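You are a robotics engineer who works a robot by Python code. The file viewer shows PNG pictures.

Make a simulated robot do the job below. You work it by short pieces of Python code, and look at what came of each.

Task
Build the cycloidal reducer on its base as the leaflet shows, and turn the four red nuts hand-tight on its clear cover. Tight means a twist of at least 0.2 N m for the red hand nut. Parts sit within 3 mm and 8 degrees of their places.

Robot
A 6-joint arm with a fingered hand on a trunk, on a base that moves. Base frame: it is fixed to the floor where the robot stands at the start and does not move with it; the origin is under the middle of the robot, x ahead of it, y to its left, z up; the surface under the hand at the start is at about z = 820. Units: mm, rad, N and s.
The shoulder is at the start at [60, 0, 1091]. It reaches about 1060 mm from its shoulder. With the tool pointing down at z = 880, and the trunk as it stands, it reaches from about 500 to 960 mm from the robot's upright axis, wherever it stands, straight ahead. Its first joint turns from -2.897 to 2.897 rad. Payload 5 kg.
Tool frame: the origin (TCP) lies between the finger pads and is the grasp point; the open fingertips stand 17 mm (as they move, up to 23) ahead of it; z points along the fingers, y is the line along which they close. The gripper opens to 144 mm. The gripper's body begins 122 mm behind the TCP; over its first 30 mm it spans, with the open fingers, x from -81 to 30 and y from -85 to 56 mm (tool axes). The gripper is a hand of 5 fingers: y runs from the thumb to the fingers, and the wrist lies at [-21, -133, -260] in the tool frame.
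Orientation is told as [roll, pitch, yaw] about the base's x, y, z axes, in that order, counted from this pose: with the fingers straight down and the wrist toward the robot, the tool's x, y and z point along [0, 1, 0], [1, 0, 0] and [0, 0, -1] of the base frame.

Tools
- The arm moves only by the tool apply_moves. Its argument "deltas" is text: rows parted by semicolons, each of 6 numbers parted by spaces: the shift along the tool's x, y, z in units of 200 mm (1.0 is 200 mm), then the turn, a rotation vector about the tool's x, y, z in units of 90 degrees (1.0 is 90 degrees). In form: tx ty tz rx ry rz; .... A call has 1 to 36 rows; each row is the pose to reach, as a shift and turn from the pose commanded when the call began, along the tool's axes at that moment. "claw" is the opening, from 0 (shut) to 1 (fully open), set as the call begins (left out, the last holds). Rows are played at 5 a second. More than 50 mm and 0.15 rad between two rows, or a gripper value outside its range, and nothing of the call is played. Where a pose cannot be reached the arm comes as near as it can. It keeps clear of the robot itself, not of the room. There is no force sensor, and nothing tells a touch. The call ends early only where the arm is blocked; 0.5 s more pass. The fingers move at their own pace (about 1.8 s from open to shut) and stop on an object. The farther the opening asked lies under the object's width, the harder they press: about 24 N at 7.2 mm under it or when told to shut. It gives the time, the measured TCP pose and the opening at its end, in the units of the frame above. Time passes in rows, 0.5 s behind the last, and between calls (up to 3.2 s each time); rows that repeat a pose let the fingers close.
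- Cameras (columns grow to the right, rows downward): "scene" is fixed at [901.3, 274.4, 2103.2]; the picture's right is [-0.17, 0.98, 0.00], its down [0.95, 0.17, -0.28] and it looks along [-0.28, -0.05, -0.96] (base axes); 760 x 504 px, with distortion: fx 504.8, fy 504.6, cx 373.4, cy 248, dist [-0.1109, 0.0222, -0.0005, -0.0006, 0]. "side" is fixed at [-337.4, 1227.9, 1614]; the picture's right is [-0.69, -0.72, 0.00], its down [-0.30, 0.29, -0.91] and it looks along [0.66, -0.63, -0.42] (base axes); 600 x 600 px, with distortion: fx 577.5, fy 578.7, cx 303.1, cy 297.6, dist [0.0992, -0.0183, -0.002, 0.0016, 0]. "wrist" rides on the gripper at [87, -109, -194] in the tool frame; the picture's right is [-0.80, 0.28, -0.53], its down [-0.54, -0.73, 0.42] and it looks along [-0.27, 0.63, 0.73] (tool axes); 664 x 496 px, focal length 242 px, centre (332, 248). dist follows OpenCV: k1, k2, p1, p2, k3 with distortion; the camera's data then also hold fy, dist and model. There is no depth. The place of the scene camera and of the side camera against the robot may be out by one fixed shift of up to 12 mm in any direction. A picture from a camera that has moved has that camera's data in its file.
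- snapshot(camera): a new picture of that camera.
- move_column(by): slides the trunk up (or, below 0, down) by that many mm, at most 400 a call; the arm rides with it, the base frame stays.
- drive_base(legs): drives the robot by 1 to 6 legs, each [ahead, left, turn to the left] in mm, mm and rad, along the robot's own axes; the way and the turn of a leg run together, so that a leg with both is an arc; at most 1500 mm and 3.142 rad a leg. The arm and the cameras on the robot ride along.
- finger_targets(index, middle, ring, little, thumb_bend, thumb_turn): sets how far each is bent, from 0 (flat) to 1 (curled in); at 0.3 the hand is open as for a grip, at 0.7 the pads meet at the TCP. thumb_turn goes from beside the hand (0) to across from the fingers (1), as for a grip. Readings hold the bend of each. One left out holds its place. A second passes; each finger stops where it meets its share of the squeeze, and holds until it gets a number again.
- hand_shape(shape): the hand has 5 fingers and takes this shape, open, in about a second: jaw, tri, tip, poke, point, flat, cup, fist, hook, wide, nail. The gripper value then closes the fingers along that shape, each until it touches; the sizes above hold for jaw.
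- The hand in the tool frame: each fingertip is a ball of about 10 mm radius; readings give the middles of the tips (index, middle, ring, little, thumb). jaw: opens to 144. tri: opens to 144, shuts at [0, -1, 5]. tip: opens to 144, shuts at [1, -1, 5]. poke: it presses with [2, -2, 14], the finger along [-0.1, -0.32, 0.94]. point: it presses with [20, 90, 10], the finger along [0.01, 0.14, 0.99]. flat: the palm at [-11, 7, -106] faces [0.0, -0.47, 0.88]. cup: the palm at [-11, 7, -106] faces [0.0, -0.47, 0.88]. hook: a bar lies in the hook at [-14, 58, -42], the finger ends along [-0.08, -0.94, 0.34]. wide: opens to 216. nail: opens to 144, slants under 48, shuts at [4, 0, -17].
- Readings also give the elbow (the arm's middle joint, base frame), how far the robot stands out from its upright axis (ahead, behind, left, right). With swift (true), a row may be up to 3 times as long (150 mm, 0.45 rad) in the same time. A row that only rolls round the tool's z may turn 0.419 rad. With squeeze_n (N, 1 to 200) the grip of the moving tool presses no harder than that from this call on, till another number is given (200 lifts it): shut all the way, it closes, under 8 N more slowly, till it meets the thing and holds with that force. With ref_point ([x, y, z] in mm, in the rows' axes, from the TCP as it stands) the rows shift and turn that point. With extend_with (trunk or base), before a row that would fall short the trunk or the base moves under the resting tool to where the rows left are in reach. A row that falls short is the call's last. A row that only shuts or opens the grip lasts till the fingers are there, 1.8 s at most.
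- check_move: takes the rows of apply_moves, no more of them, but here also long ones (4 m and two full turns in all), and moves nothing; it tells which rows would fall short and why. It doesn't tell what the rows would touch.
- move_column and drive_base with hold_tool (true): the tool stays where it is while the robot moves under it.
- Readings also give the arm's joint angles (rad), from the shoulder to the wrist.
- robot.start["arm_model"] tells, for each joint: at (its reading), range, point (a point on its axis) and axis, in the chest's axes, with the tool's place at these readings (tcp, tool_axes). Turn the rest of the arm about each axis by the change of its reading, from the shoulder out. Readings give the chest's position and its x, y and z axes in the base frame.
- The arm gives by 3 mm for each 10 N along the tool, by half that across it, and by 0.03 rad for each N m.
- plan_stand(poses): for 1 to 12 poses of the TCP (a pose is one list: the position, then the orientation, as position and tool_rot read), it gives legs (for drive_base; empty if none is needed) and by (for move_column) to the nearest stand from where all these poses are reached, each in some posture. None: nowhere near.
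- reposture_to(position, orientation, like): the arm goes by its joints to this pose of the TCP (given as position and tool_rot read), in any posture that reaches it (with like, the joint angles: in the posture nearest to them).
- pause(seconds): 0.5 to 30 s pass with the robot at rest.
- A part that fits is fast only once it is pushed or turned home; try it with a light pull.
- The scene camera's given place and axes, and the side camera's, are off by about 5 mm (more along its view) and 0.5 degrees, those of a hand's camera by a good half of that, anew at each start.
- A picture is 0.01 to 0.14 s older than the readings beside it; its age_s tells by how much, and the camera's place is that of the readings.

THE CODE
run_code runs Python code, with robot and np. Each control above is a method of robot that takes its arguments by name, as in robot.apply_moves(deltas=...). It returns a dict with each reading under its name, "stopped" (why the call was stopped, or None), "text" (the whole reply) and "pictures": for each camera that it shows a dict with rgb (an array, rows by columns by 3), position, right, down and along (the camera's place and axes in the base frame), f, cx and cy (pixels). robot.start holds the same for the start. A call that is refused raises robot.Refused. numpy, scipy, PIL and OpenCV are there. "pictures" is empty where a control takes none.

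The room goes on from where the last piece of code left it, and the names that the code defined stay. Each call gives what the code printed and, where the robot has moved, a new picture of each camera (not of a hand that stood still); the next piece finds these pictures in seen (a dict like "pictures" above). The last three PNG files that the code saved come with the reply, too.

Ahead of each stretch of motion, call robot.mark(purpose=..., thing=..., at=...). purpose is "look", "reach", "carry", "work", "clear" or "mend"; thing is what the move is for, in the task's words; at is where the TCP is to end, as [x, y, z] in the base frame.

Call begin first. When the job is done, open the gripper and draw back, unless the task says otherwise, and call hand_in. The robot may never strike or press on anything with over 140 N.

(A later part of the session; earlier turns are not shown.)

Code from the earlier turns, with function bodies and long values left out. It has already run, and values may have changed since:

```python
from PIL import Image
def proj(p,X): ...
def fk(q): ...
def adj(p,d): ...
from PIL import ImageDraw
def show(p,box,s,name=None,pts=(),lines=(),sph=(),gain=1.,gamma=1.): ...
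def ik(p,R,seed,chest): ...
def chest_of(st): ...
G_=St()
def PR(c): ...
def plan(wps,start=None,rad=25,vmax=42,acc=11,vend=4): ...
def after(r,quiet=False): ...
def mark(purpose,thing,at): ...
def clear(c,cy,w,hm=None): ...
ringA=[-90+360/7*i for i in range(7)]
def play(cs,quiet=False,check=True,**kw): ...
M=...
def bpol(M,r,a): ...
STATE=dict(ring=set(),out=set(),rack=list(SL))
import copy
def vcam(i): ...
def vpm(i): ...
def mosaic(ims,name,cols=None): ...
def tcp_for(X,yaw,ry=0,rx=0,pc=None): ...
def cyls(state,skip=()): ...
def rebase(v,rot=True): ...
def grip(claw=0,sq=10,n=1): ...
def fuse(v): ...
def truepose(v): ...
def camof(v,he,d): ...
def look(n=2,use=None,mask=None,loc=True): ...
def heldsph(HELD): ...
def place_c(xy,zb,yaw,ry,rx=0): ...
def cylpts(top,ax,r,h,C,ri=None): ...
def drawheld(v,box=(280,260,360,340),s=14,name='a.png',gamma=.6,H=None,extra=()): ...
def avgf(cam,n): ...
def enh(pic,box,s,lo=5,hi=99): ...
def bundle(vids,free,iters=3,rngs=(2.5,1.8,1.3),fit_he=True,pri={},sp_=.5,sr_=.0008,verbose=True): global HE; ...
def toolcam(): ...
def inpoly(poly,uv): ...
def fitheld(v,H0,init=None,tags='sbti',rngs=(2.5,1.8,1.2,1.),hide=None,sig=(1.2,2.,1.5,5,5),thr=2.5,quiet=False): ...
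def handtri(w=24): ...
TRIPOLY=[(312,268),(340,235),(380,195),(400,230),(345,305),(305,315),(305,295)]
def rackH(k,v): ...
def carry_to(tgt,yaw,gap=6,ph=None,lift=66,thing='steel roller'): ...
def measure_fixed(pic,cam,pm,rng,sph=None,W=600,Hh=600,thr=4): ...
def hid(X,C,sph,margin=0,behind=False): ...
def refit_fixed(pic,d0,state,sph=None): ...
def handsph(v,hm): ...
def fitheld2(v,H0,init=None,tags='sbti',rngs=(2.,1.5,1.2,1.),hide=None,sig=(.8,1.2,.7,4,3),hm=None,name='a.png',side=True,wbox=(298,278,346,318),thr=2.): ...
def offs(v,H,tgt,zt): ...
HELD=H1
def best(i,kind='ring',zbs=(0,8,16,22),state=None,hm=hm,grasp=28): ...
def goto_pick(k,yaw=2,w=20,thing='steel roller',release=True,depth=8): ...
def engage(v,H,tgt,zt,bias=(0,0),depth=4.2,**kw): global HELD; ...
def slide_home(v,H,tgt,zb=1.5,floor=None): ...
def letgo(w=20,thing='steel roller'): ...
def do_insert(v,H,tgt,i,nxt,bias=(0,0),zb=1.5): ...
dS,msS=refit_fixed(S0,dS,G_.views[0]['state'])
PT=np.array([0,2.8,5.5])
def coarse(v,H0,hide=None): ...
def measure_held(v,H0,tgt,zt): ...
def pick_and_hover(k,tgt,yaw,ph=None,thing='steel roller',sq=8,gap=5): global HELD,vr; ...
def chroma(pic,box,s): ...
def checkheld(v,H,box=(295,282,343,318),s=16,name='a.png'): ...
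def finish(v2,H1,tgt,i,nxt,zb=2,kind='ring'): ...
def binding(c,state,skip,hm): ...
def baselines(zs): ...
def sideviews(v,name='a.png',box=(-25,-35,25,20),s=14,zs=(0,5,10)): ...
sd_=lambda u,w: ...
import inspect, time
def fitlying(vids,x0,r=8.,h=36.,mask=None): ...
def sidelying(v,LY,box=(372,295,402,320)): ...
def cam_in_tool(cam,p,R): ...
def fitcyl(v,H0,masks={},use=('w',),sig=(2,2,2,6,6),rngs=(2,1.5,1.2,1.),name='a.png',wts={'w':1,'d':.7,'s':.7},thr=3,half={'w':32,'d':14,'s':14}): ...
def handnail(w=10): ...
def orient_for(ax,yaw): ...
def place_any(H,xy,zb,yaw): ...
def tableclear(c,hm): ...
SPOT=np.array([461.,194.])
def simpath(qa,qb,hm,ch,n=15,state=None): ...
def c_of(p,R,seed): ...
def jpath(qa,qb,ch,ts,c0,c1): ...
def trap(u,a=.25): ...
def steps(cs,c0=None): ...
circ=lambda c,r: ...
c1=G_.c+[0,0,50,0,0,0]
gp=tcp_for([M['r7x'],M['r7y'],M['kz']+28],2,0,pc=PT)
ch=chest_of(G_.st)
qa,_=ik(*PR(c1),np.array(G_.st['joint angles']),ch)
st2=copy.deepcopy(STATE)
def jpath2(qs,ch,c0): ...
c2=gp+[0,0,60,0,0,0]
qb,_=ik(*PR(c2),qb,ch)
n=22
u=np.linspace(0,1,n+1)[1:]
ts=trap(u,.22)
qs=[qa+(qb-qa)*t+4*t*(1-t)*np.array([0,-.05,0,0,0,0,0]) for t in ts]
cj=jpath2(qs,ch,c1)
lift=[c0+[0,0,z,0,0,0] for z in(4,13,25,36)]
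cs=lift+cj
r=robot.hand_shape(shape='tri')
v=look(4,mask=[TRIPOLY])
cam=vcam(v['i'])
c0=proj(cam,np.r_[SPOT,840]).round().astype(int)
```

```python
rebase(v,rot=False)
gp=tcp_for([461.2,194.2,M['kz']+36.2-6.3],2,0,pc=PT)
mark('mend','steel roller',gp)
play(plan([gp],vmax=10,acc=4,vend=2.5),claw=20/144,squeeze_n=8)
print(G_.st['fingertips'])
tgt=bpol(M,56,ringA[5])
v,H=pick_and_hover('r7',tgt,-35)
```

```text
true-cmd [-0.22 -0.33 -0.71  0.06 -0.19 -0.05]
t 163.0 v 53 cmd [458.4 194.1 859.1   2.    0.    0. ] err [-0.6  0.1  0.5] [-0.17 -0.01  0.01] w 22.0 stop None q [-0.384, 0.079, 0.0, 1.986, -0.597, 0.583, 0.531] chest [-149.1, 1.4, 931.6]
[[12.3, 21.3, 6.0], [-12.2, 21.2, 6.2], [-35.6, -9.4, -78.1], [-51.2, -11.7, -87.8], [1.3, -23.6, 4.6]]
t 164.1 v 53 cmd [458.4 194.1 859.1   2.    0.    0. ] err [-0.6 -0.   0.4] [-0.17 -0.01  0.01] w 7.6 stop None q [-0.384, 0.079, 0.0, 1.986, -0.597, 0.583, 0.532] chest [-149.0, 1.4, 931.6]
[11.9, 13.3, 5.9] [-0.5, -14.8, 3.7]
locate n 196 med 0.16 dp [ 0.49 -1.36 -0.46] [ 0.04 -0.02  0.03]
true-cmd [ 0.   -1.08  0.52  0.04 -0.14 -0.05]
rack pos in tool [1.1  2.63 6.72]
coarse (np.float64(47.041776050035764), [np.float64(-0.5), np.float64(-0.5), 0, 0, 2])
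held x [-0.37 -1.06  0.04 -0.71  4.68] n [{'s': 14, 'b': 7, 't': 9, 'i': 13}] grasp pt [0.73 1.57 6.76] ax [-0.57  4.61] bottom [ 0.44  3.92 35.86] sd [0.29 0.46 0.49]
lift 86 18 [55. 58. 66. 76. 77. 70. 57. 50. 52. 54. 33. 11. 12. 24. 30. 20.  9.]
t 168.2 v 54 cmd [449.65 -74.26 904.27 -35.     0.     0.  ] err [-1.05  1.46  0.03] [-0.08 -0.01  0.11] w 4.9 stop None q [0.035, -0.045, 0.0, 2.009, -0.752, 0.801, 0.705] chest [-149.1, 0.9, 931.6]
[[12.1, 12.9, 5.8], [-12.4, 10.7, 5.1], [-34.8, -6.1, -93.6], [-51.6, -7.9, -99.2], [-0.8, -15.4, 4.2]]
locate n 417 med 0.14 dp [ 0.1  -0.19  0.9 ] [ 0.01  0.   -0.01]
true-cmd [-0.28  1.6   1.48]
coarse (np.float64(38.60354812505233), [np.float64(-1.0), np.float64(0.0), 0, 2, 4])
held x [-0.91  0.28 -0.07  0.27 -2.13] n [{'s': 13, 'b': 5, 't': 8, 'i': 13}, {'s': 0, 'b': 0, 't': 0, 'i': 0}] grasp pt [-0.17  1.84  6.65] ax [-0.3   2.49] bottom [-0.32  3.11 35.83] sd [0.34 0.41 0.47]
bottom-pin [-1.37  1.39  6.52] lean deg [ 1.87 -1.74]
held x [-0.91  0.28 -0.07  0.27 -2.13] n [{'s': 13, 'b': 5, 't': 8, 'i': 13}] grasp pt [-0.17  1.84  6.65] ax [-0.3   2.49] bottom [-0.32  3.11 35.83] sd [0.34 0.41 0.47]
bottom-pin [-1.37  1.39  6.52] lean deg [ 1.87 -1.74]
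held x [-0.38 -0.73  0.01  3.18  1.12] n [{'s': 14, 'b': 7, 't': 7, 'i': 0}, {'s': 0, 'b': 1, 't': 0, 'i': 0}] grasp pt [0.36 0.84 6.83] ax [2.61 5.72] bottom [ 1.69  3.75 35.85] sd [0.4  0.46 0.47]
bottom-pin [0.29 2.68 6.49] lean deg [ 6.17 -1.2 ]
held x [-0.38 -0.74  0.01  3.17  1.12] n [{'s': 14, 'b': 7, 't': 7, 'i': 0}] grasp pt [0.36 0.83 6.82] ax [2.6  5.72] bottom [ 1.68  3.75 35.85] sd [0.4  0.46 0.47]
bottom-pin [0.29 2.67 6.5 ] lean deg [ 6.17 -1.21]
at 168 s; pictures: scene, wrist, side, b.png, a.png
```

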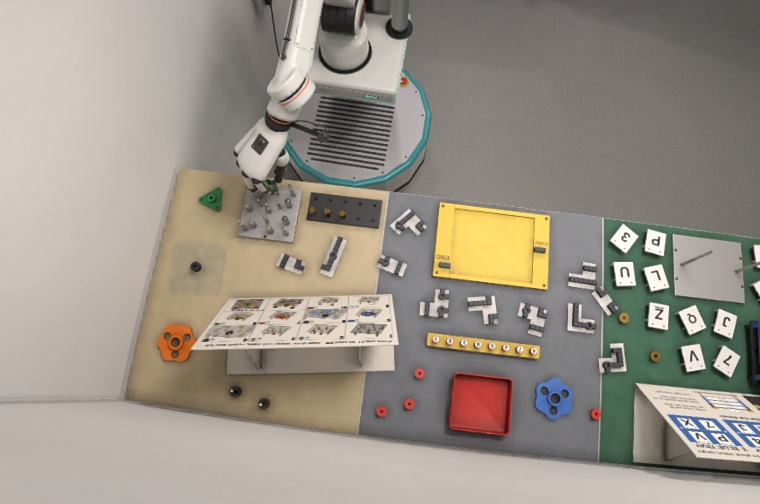

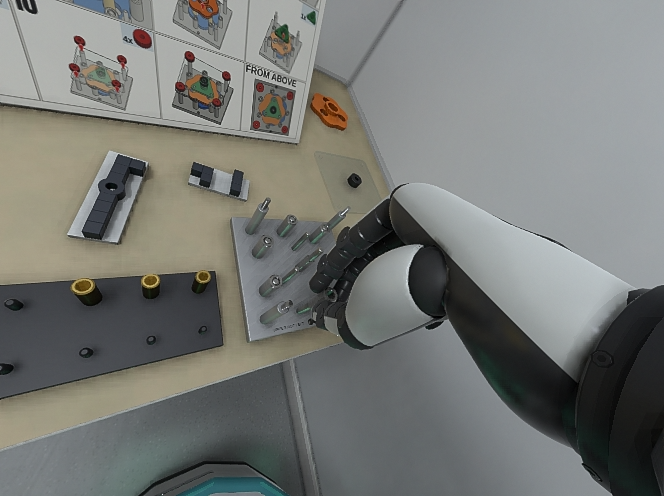

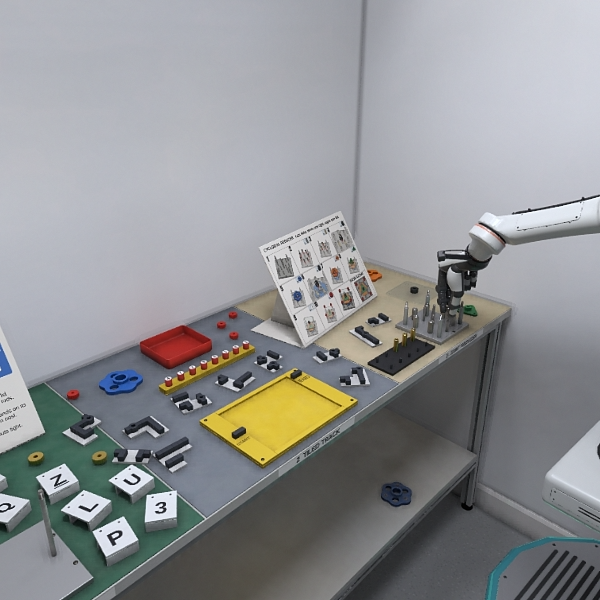

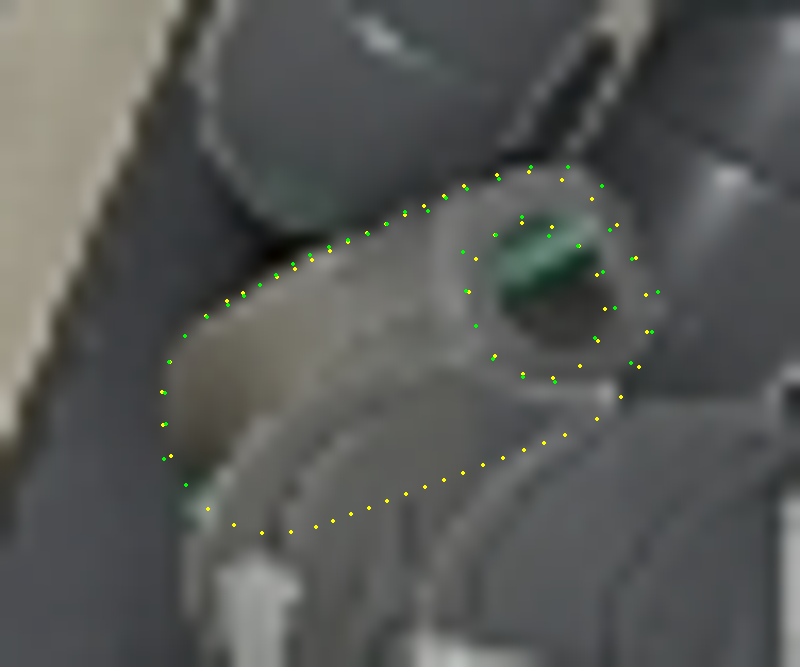

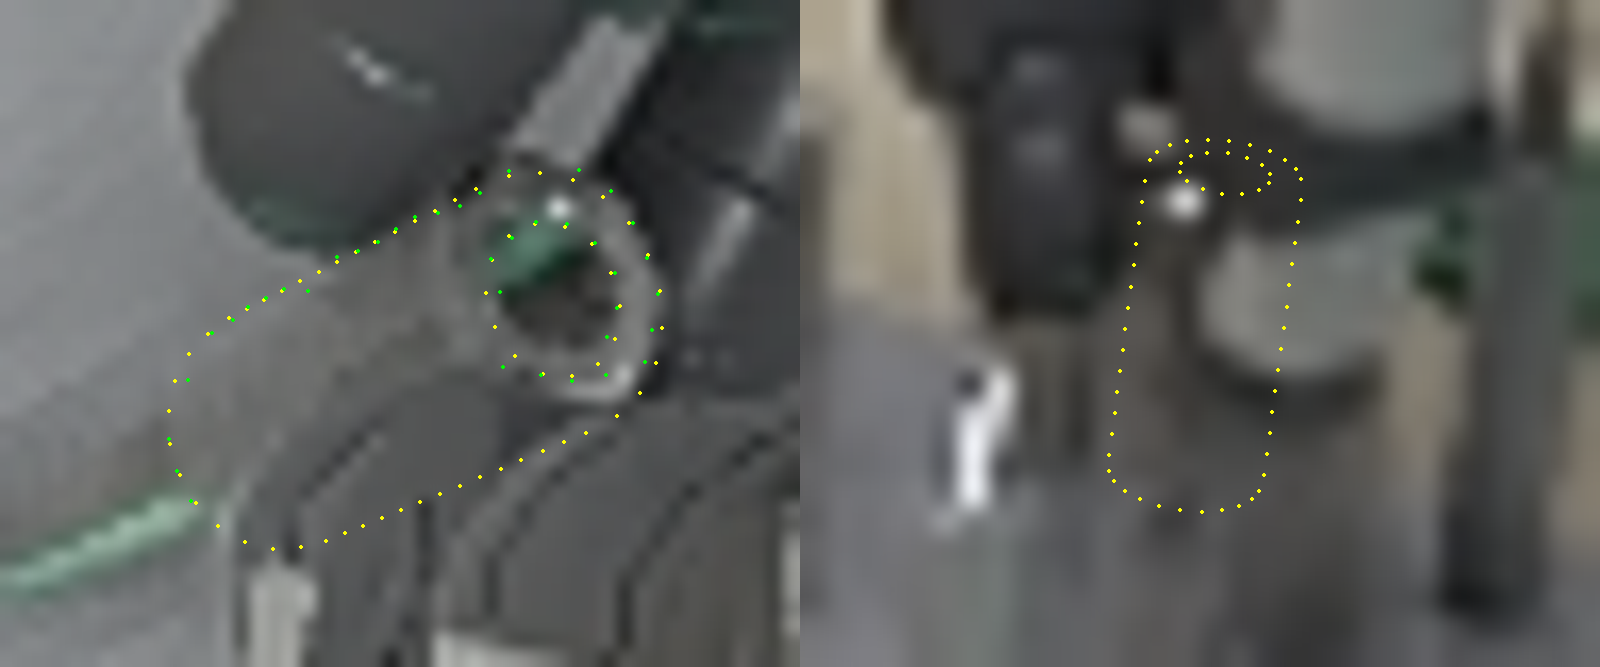

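```python
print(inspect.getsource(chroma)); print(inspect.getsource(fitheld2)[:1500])
v=look(30,mask=[TRIPOLY])
Ha=fitheld2(v,HELD,init=[-.9,.3,0,.3,-2.1],tags='sbti',sig=(1.5,1.5,.5,3,3),side=False,rngs=(1.4,1.2,1.,1.),name=None);offs(v,Ha,tgt,M['bz']+M['ringh'])
Hb=fitheld2(v,HELD,init=[-.4,-.7,0,3.2,1.1],tags='sbt',sig=(1.5,1.5,.5,3,3),side=False,rngs=(1.4,1.2,1.,1.),name=None);offs(v,Hb,tgt,M['bz']+M['ringh'])
box=(295,282,343,318);s=16;c=toolcam()
a=v['w']['rgb'][box[1]:box[3],box[0]:box[2]].astype(float)
g=np.clip((a-25)/(95-25),0,1)*255;im0=Image.fromarray(g.astype(np.uint8)).resize((48*s,36*s),Image.BICUBIC);im1=chroma(v['w'],box,s)
ims=[im0,im1]
for im in (im0,im1):
    b=im.copy();d=ImageDraw.Draw(b)
    for H_,col in((Ha,(255,0,0)),(Hb,(0,0,255))):
        for u in (proj(c,cylpts(H_['top'],H_['ax'],H_['r']-.15,H_['h'],c['position'],H_['ri'])[0])+.5-box[:2])*s: d.ellipse([u[0]-1.5,u[1]-1.5,u[0]+1.5,u[1]+1.5],fill=col)
    ims.append(b)
mosaic(ims,'a.png',2)
```

```text
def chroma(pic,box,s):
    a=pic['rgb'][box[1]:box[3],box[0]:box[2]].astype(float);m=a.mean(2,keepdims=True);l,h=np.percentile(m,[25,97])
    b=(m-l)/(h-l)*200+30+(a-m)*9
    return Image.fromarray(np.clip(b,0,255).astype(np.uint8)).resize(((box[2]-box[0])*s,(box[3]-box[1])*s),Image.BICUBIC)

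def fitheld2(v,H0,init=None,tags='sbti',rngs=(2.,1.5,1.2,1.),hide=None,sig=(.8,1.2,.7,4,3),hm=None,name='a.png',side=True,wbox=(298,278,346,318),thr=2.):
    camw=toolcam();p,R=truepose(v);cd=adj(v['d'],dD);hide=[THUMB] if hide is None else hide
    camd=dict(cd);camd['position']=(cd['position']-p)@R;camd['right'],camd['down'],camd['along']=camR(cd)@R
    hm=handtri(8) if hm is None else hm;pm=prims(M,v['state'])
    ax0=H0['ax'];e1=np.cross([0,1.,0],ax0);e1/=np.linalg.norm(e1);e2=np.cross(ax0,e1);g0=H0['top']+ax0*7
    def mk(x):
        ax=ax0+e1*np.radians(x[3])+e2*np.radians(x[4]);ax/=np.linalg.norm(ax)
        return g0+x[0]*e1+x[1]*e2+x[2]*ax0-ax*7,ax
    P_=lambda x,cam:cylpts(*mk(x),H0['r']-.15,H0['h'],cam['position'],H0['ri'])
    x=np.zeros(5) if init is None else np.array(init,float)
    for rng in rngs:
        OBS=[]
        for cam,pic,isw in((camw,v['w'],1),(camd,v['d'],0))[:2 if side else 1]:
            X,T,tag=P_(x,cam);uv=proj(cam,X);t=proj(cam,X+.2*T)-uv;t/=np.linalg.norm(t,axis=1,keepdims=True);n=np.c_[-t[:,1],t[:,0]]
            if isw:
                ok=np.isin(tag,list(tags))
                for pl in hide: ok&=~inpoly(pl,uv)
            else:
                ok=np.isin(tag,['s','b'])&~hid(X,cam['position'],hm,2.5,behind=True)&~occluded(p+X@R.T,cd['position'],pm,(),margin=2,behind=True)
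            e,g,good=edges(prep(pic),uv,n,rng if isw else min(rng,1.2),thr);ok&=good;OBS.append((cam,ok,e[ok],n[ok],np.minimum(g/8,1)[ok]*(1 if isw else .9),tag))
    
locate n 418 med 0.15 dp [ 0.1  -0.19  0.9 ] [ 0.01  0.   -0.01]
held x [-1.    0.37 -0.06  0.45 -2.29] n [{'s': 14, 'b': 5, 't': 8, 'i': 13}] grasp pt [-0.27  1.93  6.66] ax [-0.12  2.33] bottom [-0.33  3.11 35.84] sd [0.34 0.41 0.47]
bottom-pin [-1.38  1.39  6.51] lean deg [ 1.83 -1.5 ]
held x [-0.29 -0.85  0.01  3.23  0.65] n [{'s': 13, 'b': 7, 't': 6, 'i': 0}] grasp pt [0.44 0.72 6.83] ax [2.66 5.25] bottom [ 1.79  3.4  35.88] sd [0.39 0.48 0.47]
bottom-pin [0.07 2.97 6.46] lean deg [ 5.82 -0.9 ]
at 168 s; pictures: a.png
```

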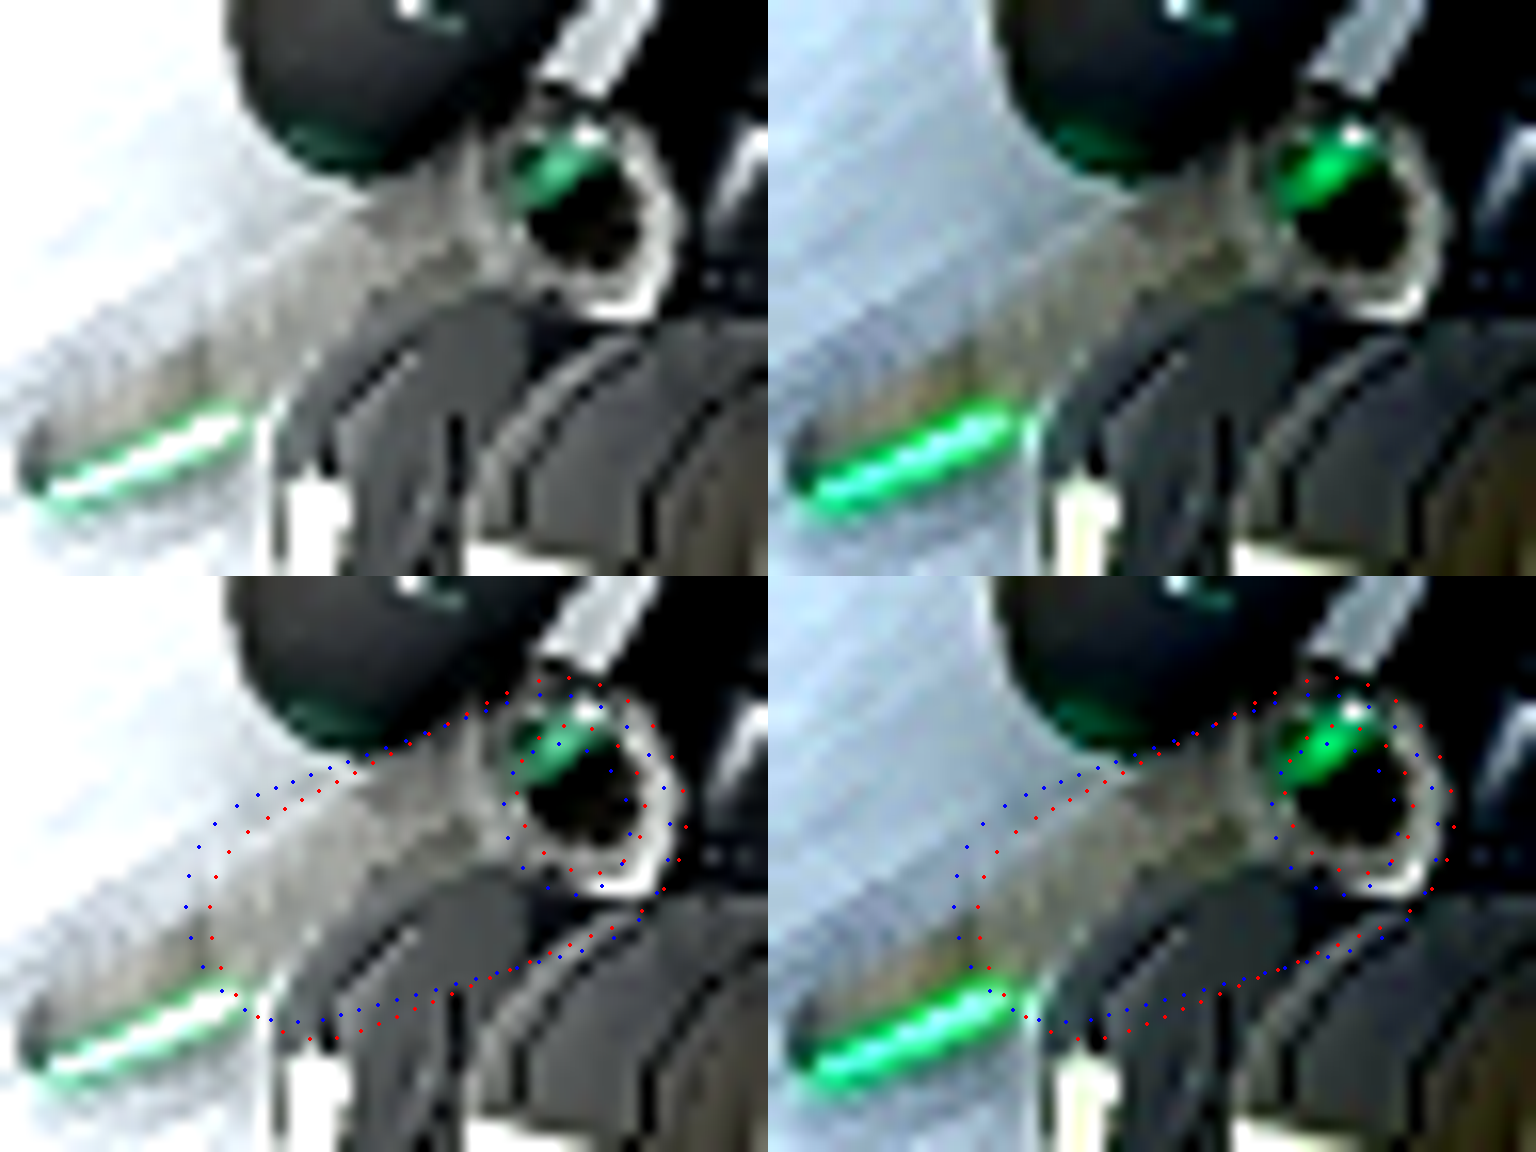

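```python
mark('mend','steel roller',place_c(tgt,M['bz'],-35,0))
v2,H1,ok=engage(v,Ha,tgt,M['bz']+M['ringh']);print(ok)
for zb in(1.5,6,10,14):
    HELD=Ha;c=place_c(tgt,M['bz']+zb,-35,0);print(zb,binding(c,STATE,['ring5'],handtri(8)),binding(c,STATE,['ring5'],handtri(20)))
```

```text
true-cmd [-0.28  1.6   1.48  0.11 -0.06 -0.04]
bottom-pin [-1.38  1.39  6.51] lean deg [ 1.83 -1.5 ]
t 169.9 v 56 cmd [450.75 -74.05 895.04 -35.     0.     0.  ] err [-1.95 -0.05 -1.64] [-0.11 -0.06  0.11] w 7.0 stop None q [0.038, -0.033, 0.0, 2.025, -0.761, 0.771, 0.733] chest [-149.1, 0.9, 931.6]
locate n 414 med 0.17 dp [ 0.13 -0.27  0.47] [ 0.03  0.01 -0.03]
held x [ 0.08  0.8  -0.07 -1.03 -4.89] n [{'s': 12, 'b': 4, 't': 10, 'i': 14}] grasp pt [-0.19  2.72  6.55] ax [-1.15 -2.55] bottom [-0.77  1.43 35.72] sd [0.47 0.69 1.05]
bottom-pin [-2.16  0.45 -4.59] lean deg [-2.7   0.43]
finger change 1.2 hand dz -0.5 top shift px [ 0.29 -1.33]
False
1.5 [('ringS6', 9.6, 16), ('stud2', 9.8, 44), ('post1', 11.2, 30)] [('ringS6', 6.3, 15), ('xctr', 7.8, 6), ('stud2', 9.8, 44)]
6 [('ringS6', 11.8, 15), ('out1', 11.8, 2), ('post1', 12.2, 30)] [('ringS6', 8.2, 15), ('xctr', 9.1, 5), ('out1', 10.6, 1)]
10 [('out1', 12.6, 1), ('post1', 13.6, 30), ('ringS6', 13.8, 15)] [('ringS6', 9.9, 14), ('xctr', 10.2, 5), ('out1', 11.0, 1)]
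14 [('out1', 13.6, 1), ('stud1', 13.9, 30), ('post1', 15.1, 29)] [('xctr', 11.3, 4), ('out1', 11.6, 0), ('ringS6', 12.0, 13)]
at 170 s; pictures: scene, wrist, side, a.png
```

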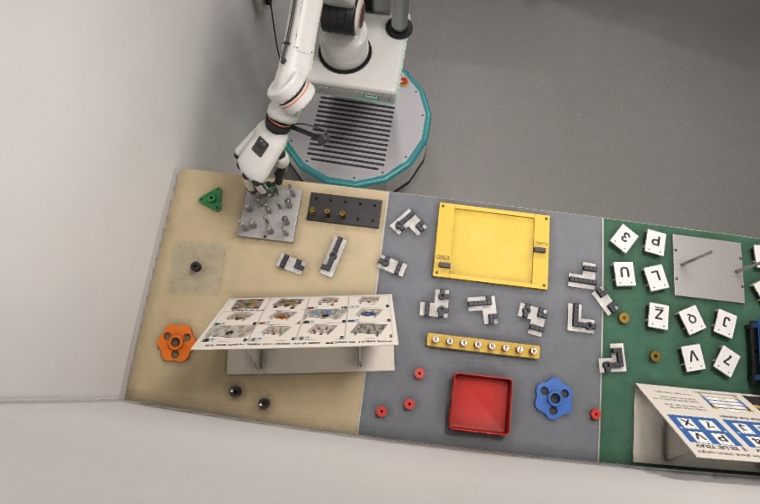

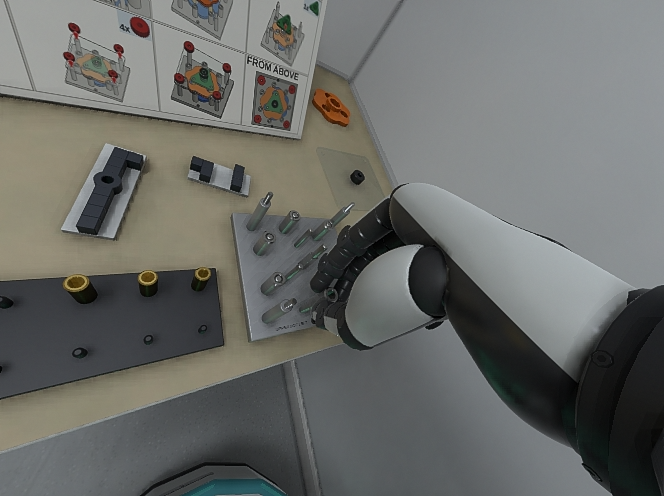

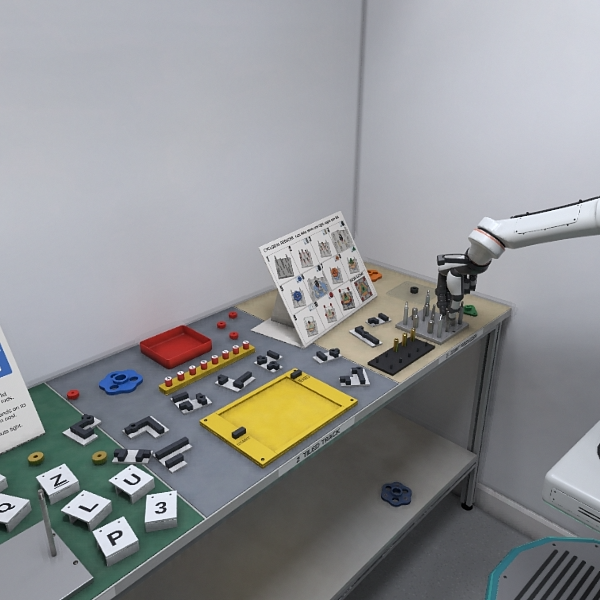

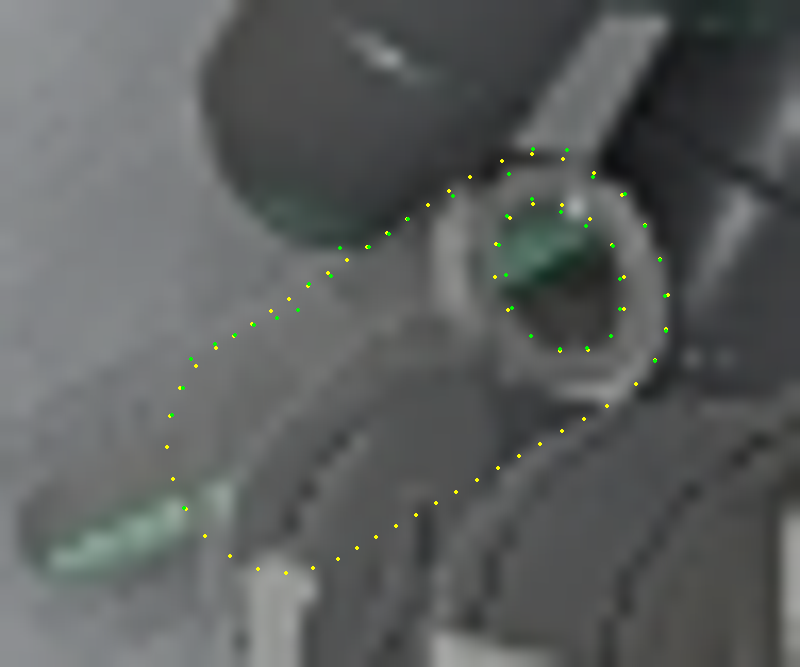

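```python
def bigcheck(v,Hs,box=(295,282,343,318),s=16,lo=25,hi=110,tgt=None,pin=(4,35.3),name='a.png'):
    c=toolcam();a=v['w']['rgb'][box[1]:box[3],box[0]:box[2]].astype(float)
    g=np.clip((a-lo)/(hi-lo),0,1)*255;im0=Image.fromarray(g.astype(np.uint8)).resize(((box[2]-box[0])*s,(box[3]-box[1])*s),Image.BICUBIC);im1=chroma(v['w'],box,s)
    ims=[im0,im1];p,R=truepose(v)
    for im in (im0,im1):
        b=im.copy();d=ImageDraw.Draw(b);L=[(cylpts(H_['top'],H_['ax'],H_['r']-.15,H_['h'],c['position'],H_['ri'])[0],col) for H_,col in zip(Hs,((255,0,0),(0,0,255)))]
        if tgt is not None: L.append((cylpts((np.r_[tgt,M['bz']+pin[1]]-p)@R,np.array([0,0,-1.])@R,pin[0],pin[1],c['position'])[0],(255,0,255)))
        for X,col in L:
            for u in (proj(c,X)+.5-box[:2])*s: d.ellipse([u[0]-1.5,u[1]-1.5,u[0]+1.5,u[1]+1.5],fill=col)
        ims.append(b)
    mosaic(ims,name,2)
v2=look(30,mask=[TRIPOLY]);print(truepose(v2)[0]-G_.c[:3],v2['st']['fingertips'])
bigcheck(v2,[H1,Ha],tgt=tgt)
mosaic([enh(x['d'],(440,295,470,335),20,lo=2,hi=90) for x in (v,v2)],'b.png')
```

```text
locate n 414 med 0.17 dp [ 0.13 -0.27  0.47] [ 0.03  0.01 -0.03]
[-0.55 -0.14 -0.51] [[12.4, 11.8, 5.0], [-12.4, 10.7, 5.1], [-34.8, -6.1, -93.6], [-51.6, -7.9, -99.2], [0.1, -14.2, 3.8]]
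at 170 s; pictures: a.png, b.png
```

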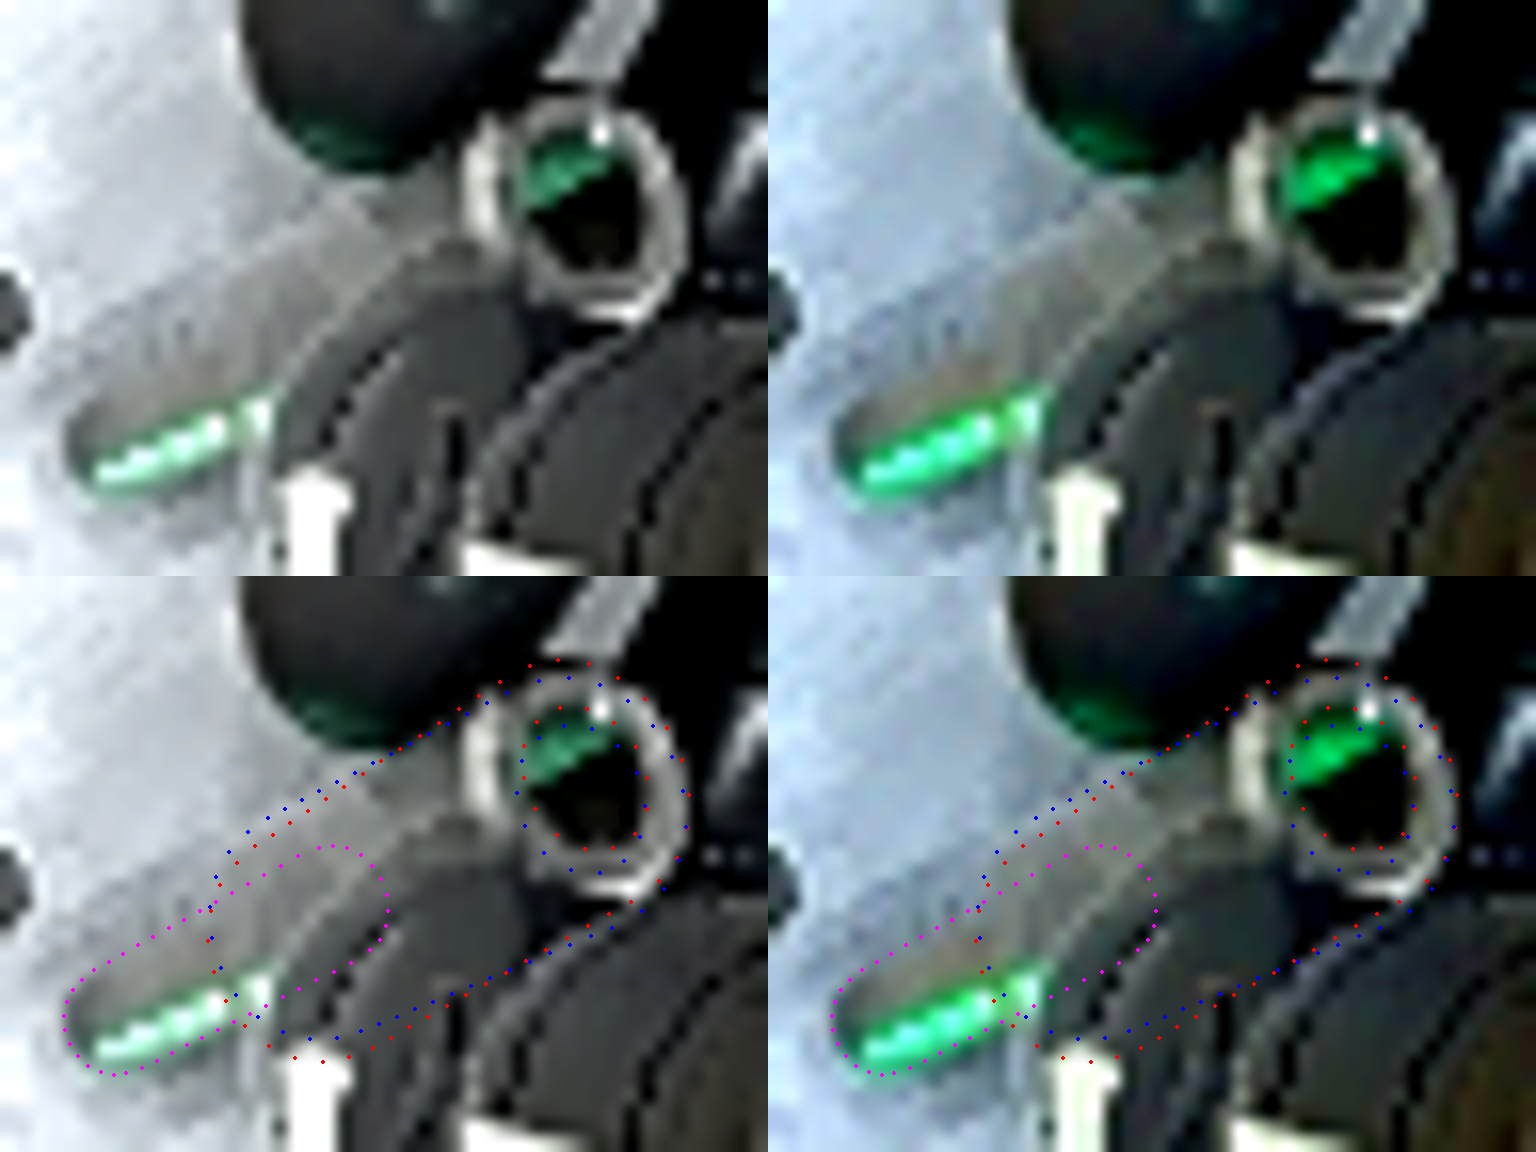

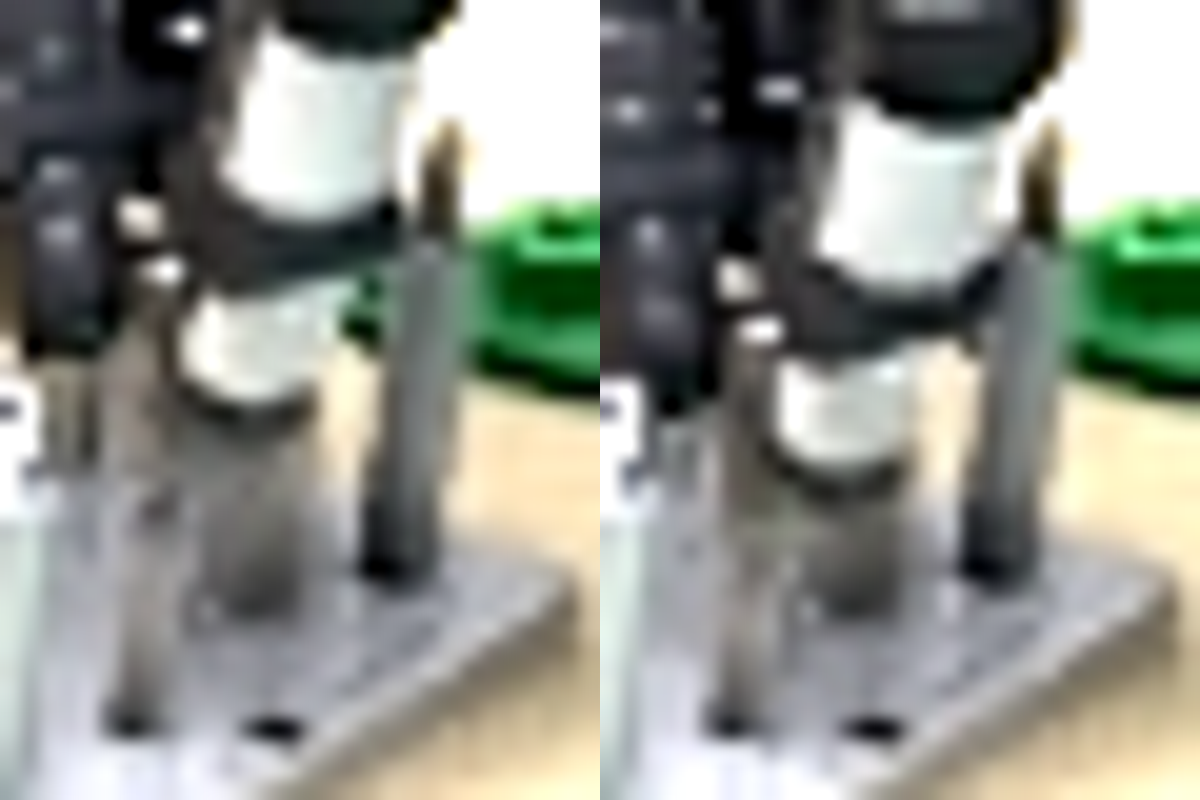

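```python
Hm=dict(Ha);Hm['top']=(Ha['top']+H1['top'])/2;Hm['ax']=(Ha['ax']+H1['ax'])/2
v3,H2,ok=slide_home(v2,Hm,tgt,2);print(ok)
bigcheck(v3,[H2],tgt=tgt)
st3=copy.deepcopy(STATE);st3['ring'].add(5)
for i in range(3):
    best(i,'out',zbs=(2,10,18,24),state=st3,hm=handtri(14),grasp=29)
```

```text
true-cmd [-0.55 -0.14 -0.51  0.09 -0.05 -0.09]
slide [  0.6   -0.22 -28.54]
t 171.6 v 58 cmd [450.8 -74.4 866.  -35.    0.    0. ] err [ 0.2 -0.4 -0.6] [-0.08 -0.01  0.11] w 7.0 stop None q [0.038, 0.0, 0.0, 2.063, -0.794, 0.702, 0.817] chest [-149.1, 0.9, 931.6]
locate n 388 med 0.17 dp [ 0.02 -0.77  0.61] [ 0.02  0.01 -0.02]
held x [-0.17  0.22  0.23  0.6   3.22] n [{'s': 13, 'b': 7, 't': 8, 'i': 14}] grasp pt [-0.4   2.55  6.84] ax [-0.03  3.11] bottom [-0.41  4.13 35.99] sd [0.43 0.61 1.07]
bottom-pin [ 1.18 -1.2   1.65] lean deg [ 2.53 -1.88]
true-cmd [ 0.35 -0.19 -0.19]
True
out 0 zb 2 [(-70, 3.8)]
out 0 zb 10 [(-70, 7.0)]
out 0 zb 18 [(-70, 10.4), (45, 2.0), (100, 2.9)]
out 0 zb 24 [(-65, 12.8), (60, 7.2), (95, 7.5)]
out 1 zb 2 []
out 1 zb 10 [(15, 1.4), (30, 1.7)]
out 1 zb 18 [(30, 4.9), (85, 1.1)]
out 1 zb 24 [(40, 8.8)]
out 2 zb 2 []
out 2 zb 10 [(-60, 4.6)]
out 2 zb 18 [(-60, 8.2)]
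out 2 zb 24 [(-50, 10.9)]
at 172 s; pictures: scene, wrist, side, a.png
```

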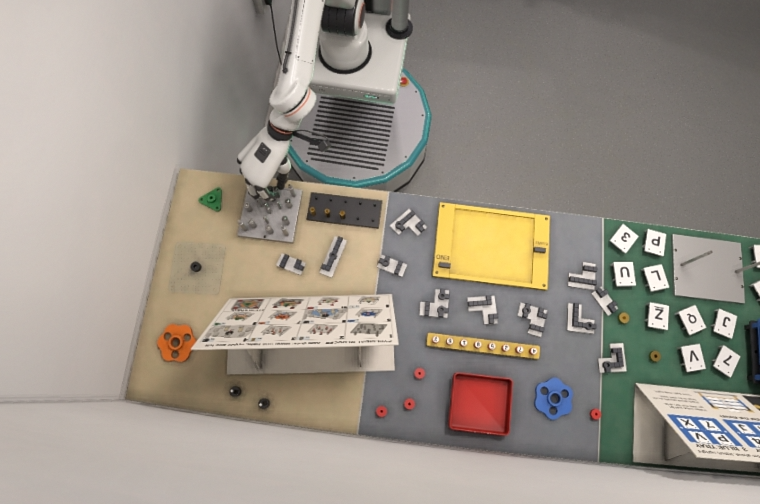

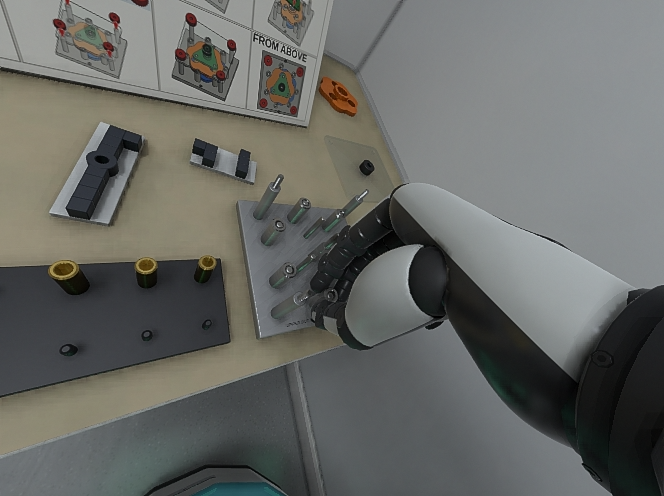

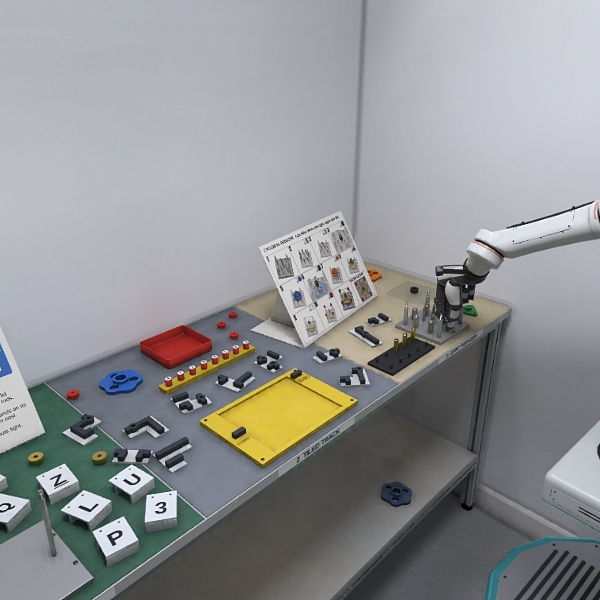

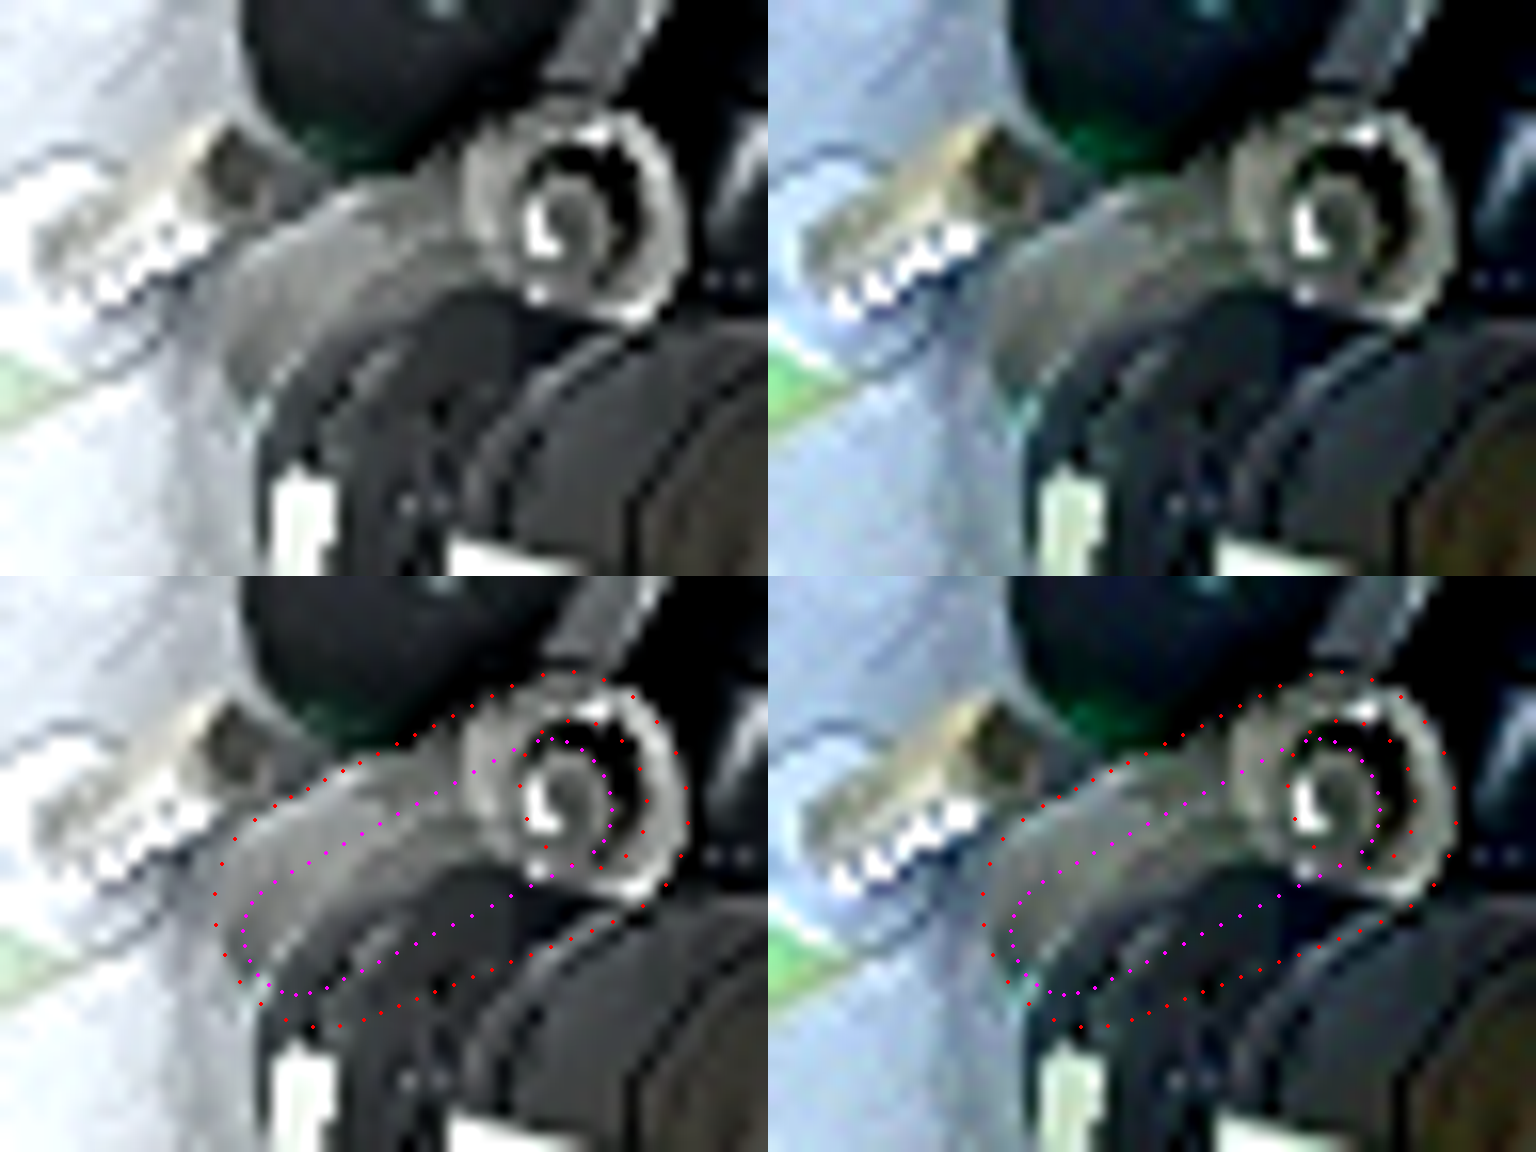

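```python
rebase(v3,rot=False);letgo(thing='steel roller');STATE['ring'].add(5)
g=goto_pick('b0',release=False,thing='brass sleeve',w=18,depth=7.5);v3=look(3,mask=[TRIPOLY]);print('true-g',truepose(v3)[0]-g[:3])
show(v3['w'],(280,250,380,340),9,'a.png',gamma=.7)
```

```text
true-cmd [ 0.35 -0.19 -0.19  0.08 -0.06 -0.04]
t 173.1 v 59 cmd [451.14 -74.59 865.81 -35.     0.     0.  ] err [ 0.06 -0.11 -0.01] [-0.11 -0.06  0.11] w 21.6 stop None q [0.038, -0.002, 0.0, 2.063, -0.794, 0.702, 0.817] chest [-149.1, 0.9, 931.6]
L 924 17 [ 3. 13. 20. 22. 20. 14.  8. 10. 20. 32. 41. 41. 36. 22.  7.  4.]
t 177.0 v 59 cmd [488.96  31.26 857.9    2.     0.     0.  ] err [ 1.24 -1.06 -1.1 ] [-0.06 -0.   -0.05] w 18.6 stop None q [-0.009, 0.079, 0.0, 1.991, -0.086, 0.492, -0.18] chest [-149.0, 1.0, 931.6]
locate n 296 med 0.14 dp [ 0.27  0.52 -0.01] [-0.02 -0.03 -0.03]
true-g [ 0.88 -0.18 -0.41]
at 177 s; pictures: scene, wrist, side, a.png
```

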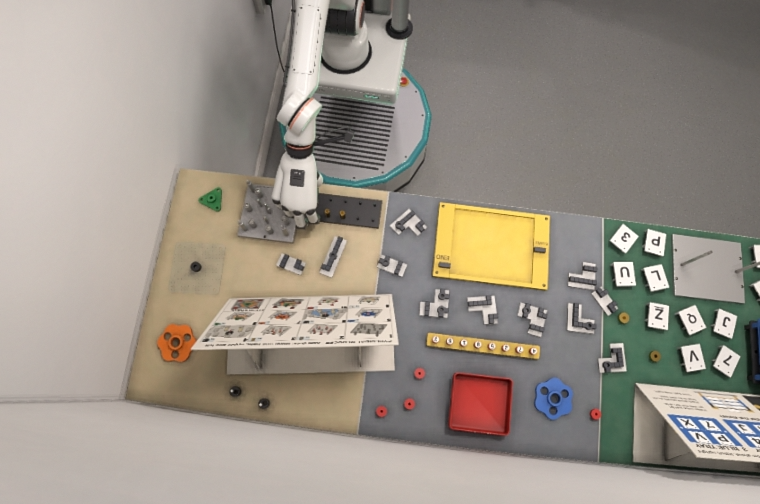

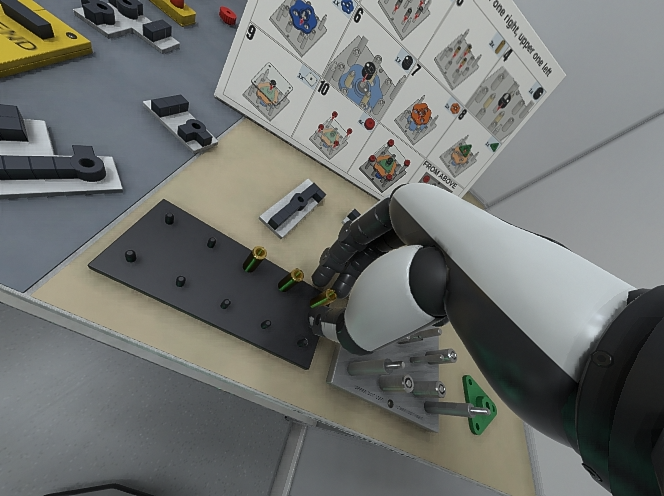

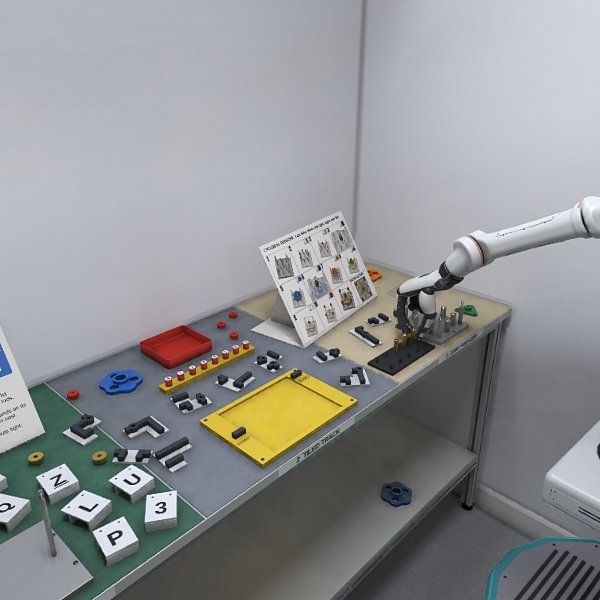

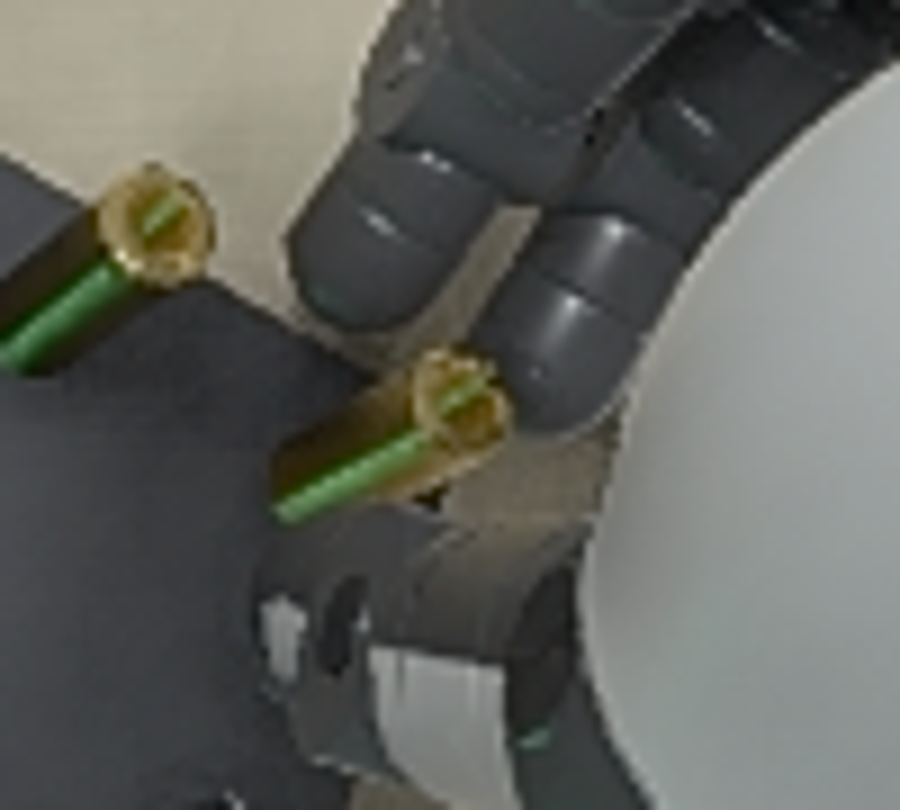

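```python
grip(0,8);print(G_.st['fingertips']);vr=look(8,mask=[TRIPOLY]);rebase(vr,rot=False)
H0=rackH('b0',vr);print('rack pos in tool',H0['top']+7*H0['ax'])
HELD=fitheld2(vr,H0,side=False,name='b.png',init=coarse(vr,H0),rngs=(1.4,1.2,1.,1.),sig=(1.5,1.5,.5,3,3))
show(vr['w'],(290,260,370,330),11,'a.png',gamma=.7)
```

```text
t 178.5 v 60 cmd [488.96  31.26 857.9    2.     0.     0.  ] err [ 0.94 -0.86 -1.4 ] [ 0.06  0.06 -0.05] w 3.7 stop None q [-0.009, 0.079, 0.0, 1.993, -0.087, 0.492, -0.178] chest [-149.0, 1.0, 931.6]
[13.3, 9.5, 6.3] [-0.5, -11.2, 3.5]
[[13.3, 9.5, 6.3], [-13.5, 10.5, 4.9], [-35.2, -9.5, -86.0], [-50.4, -9.8, -94.1], [-0.5, -11.2, 3.5]]
locate n 302 med 0.15 dp [0.45 0.49 0.24] [-0.07 -0.04 -0.  ]
true-cmd [ 0.56  0.03 -0.68 -0.05 -0.01  0.03]
rack pos in tool [-0.01  2.24  4.32]
coarse (np.float64(44.55308550202136), [np.float64(-1.0), np.float64(2.5), 0, -4, -4])
held x [-0.93  2.09 -0.15 -5.23 -4.59] n [{'s': 15, 'b': 2, 't': 11, 'i': 11}] grasp pt [-0.94  4.33  4.17] ax [-5.18 -4.53] bottom [-3.58  2.02 33.16] sd [0.43 0.94 0.48]
at 178 s; pictures: scene, wrist, side, b.png, a.png
```

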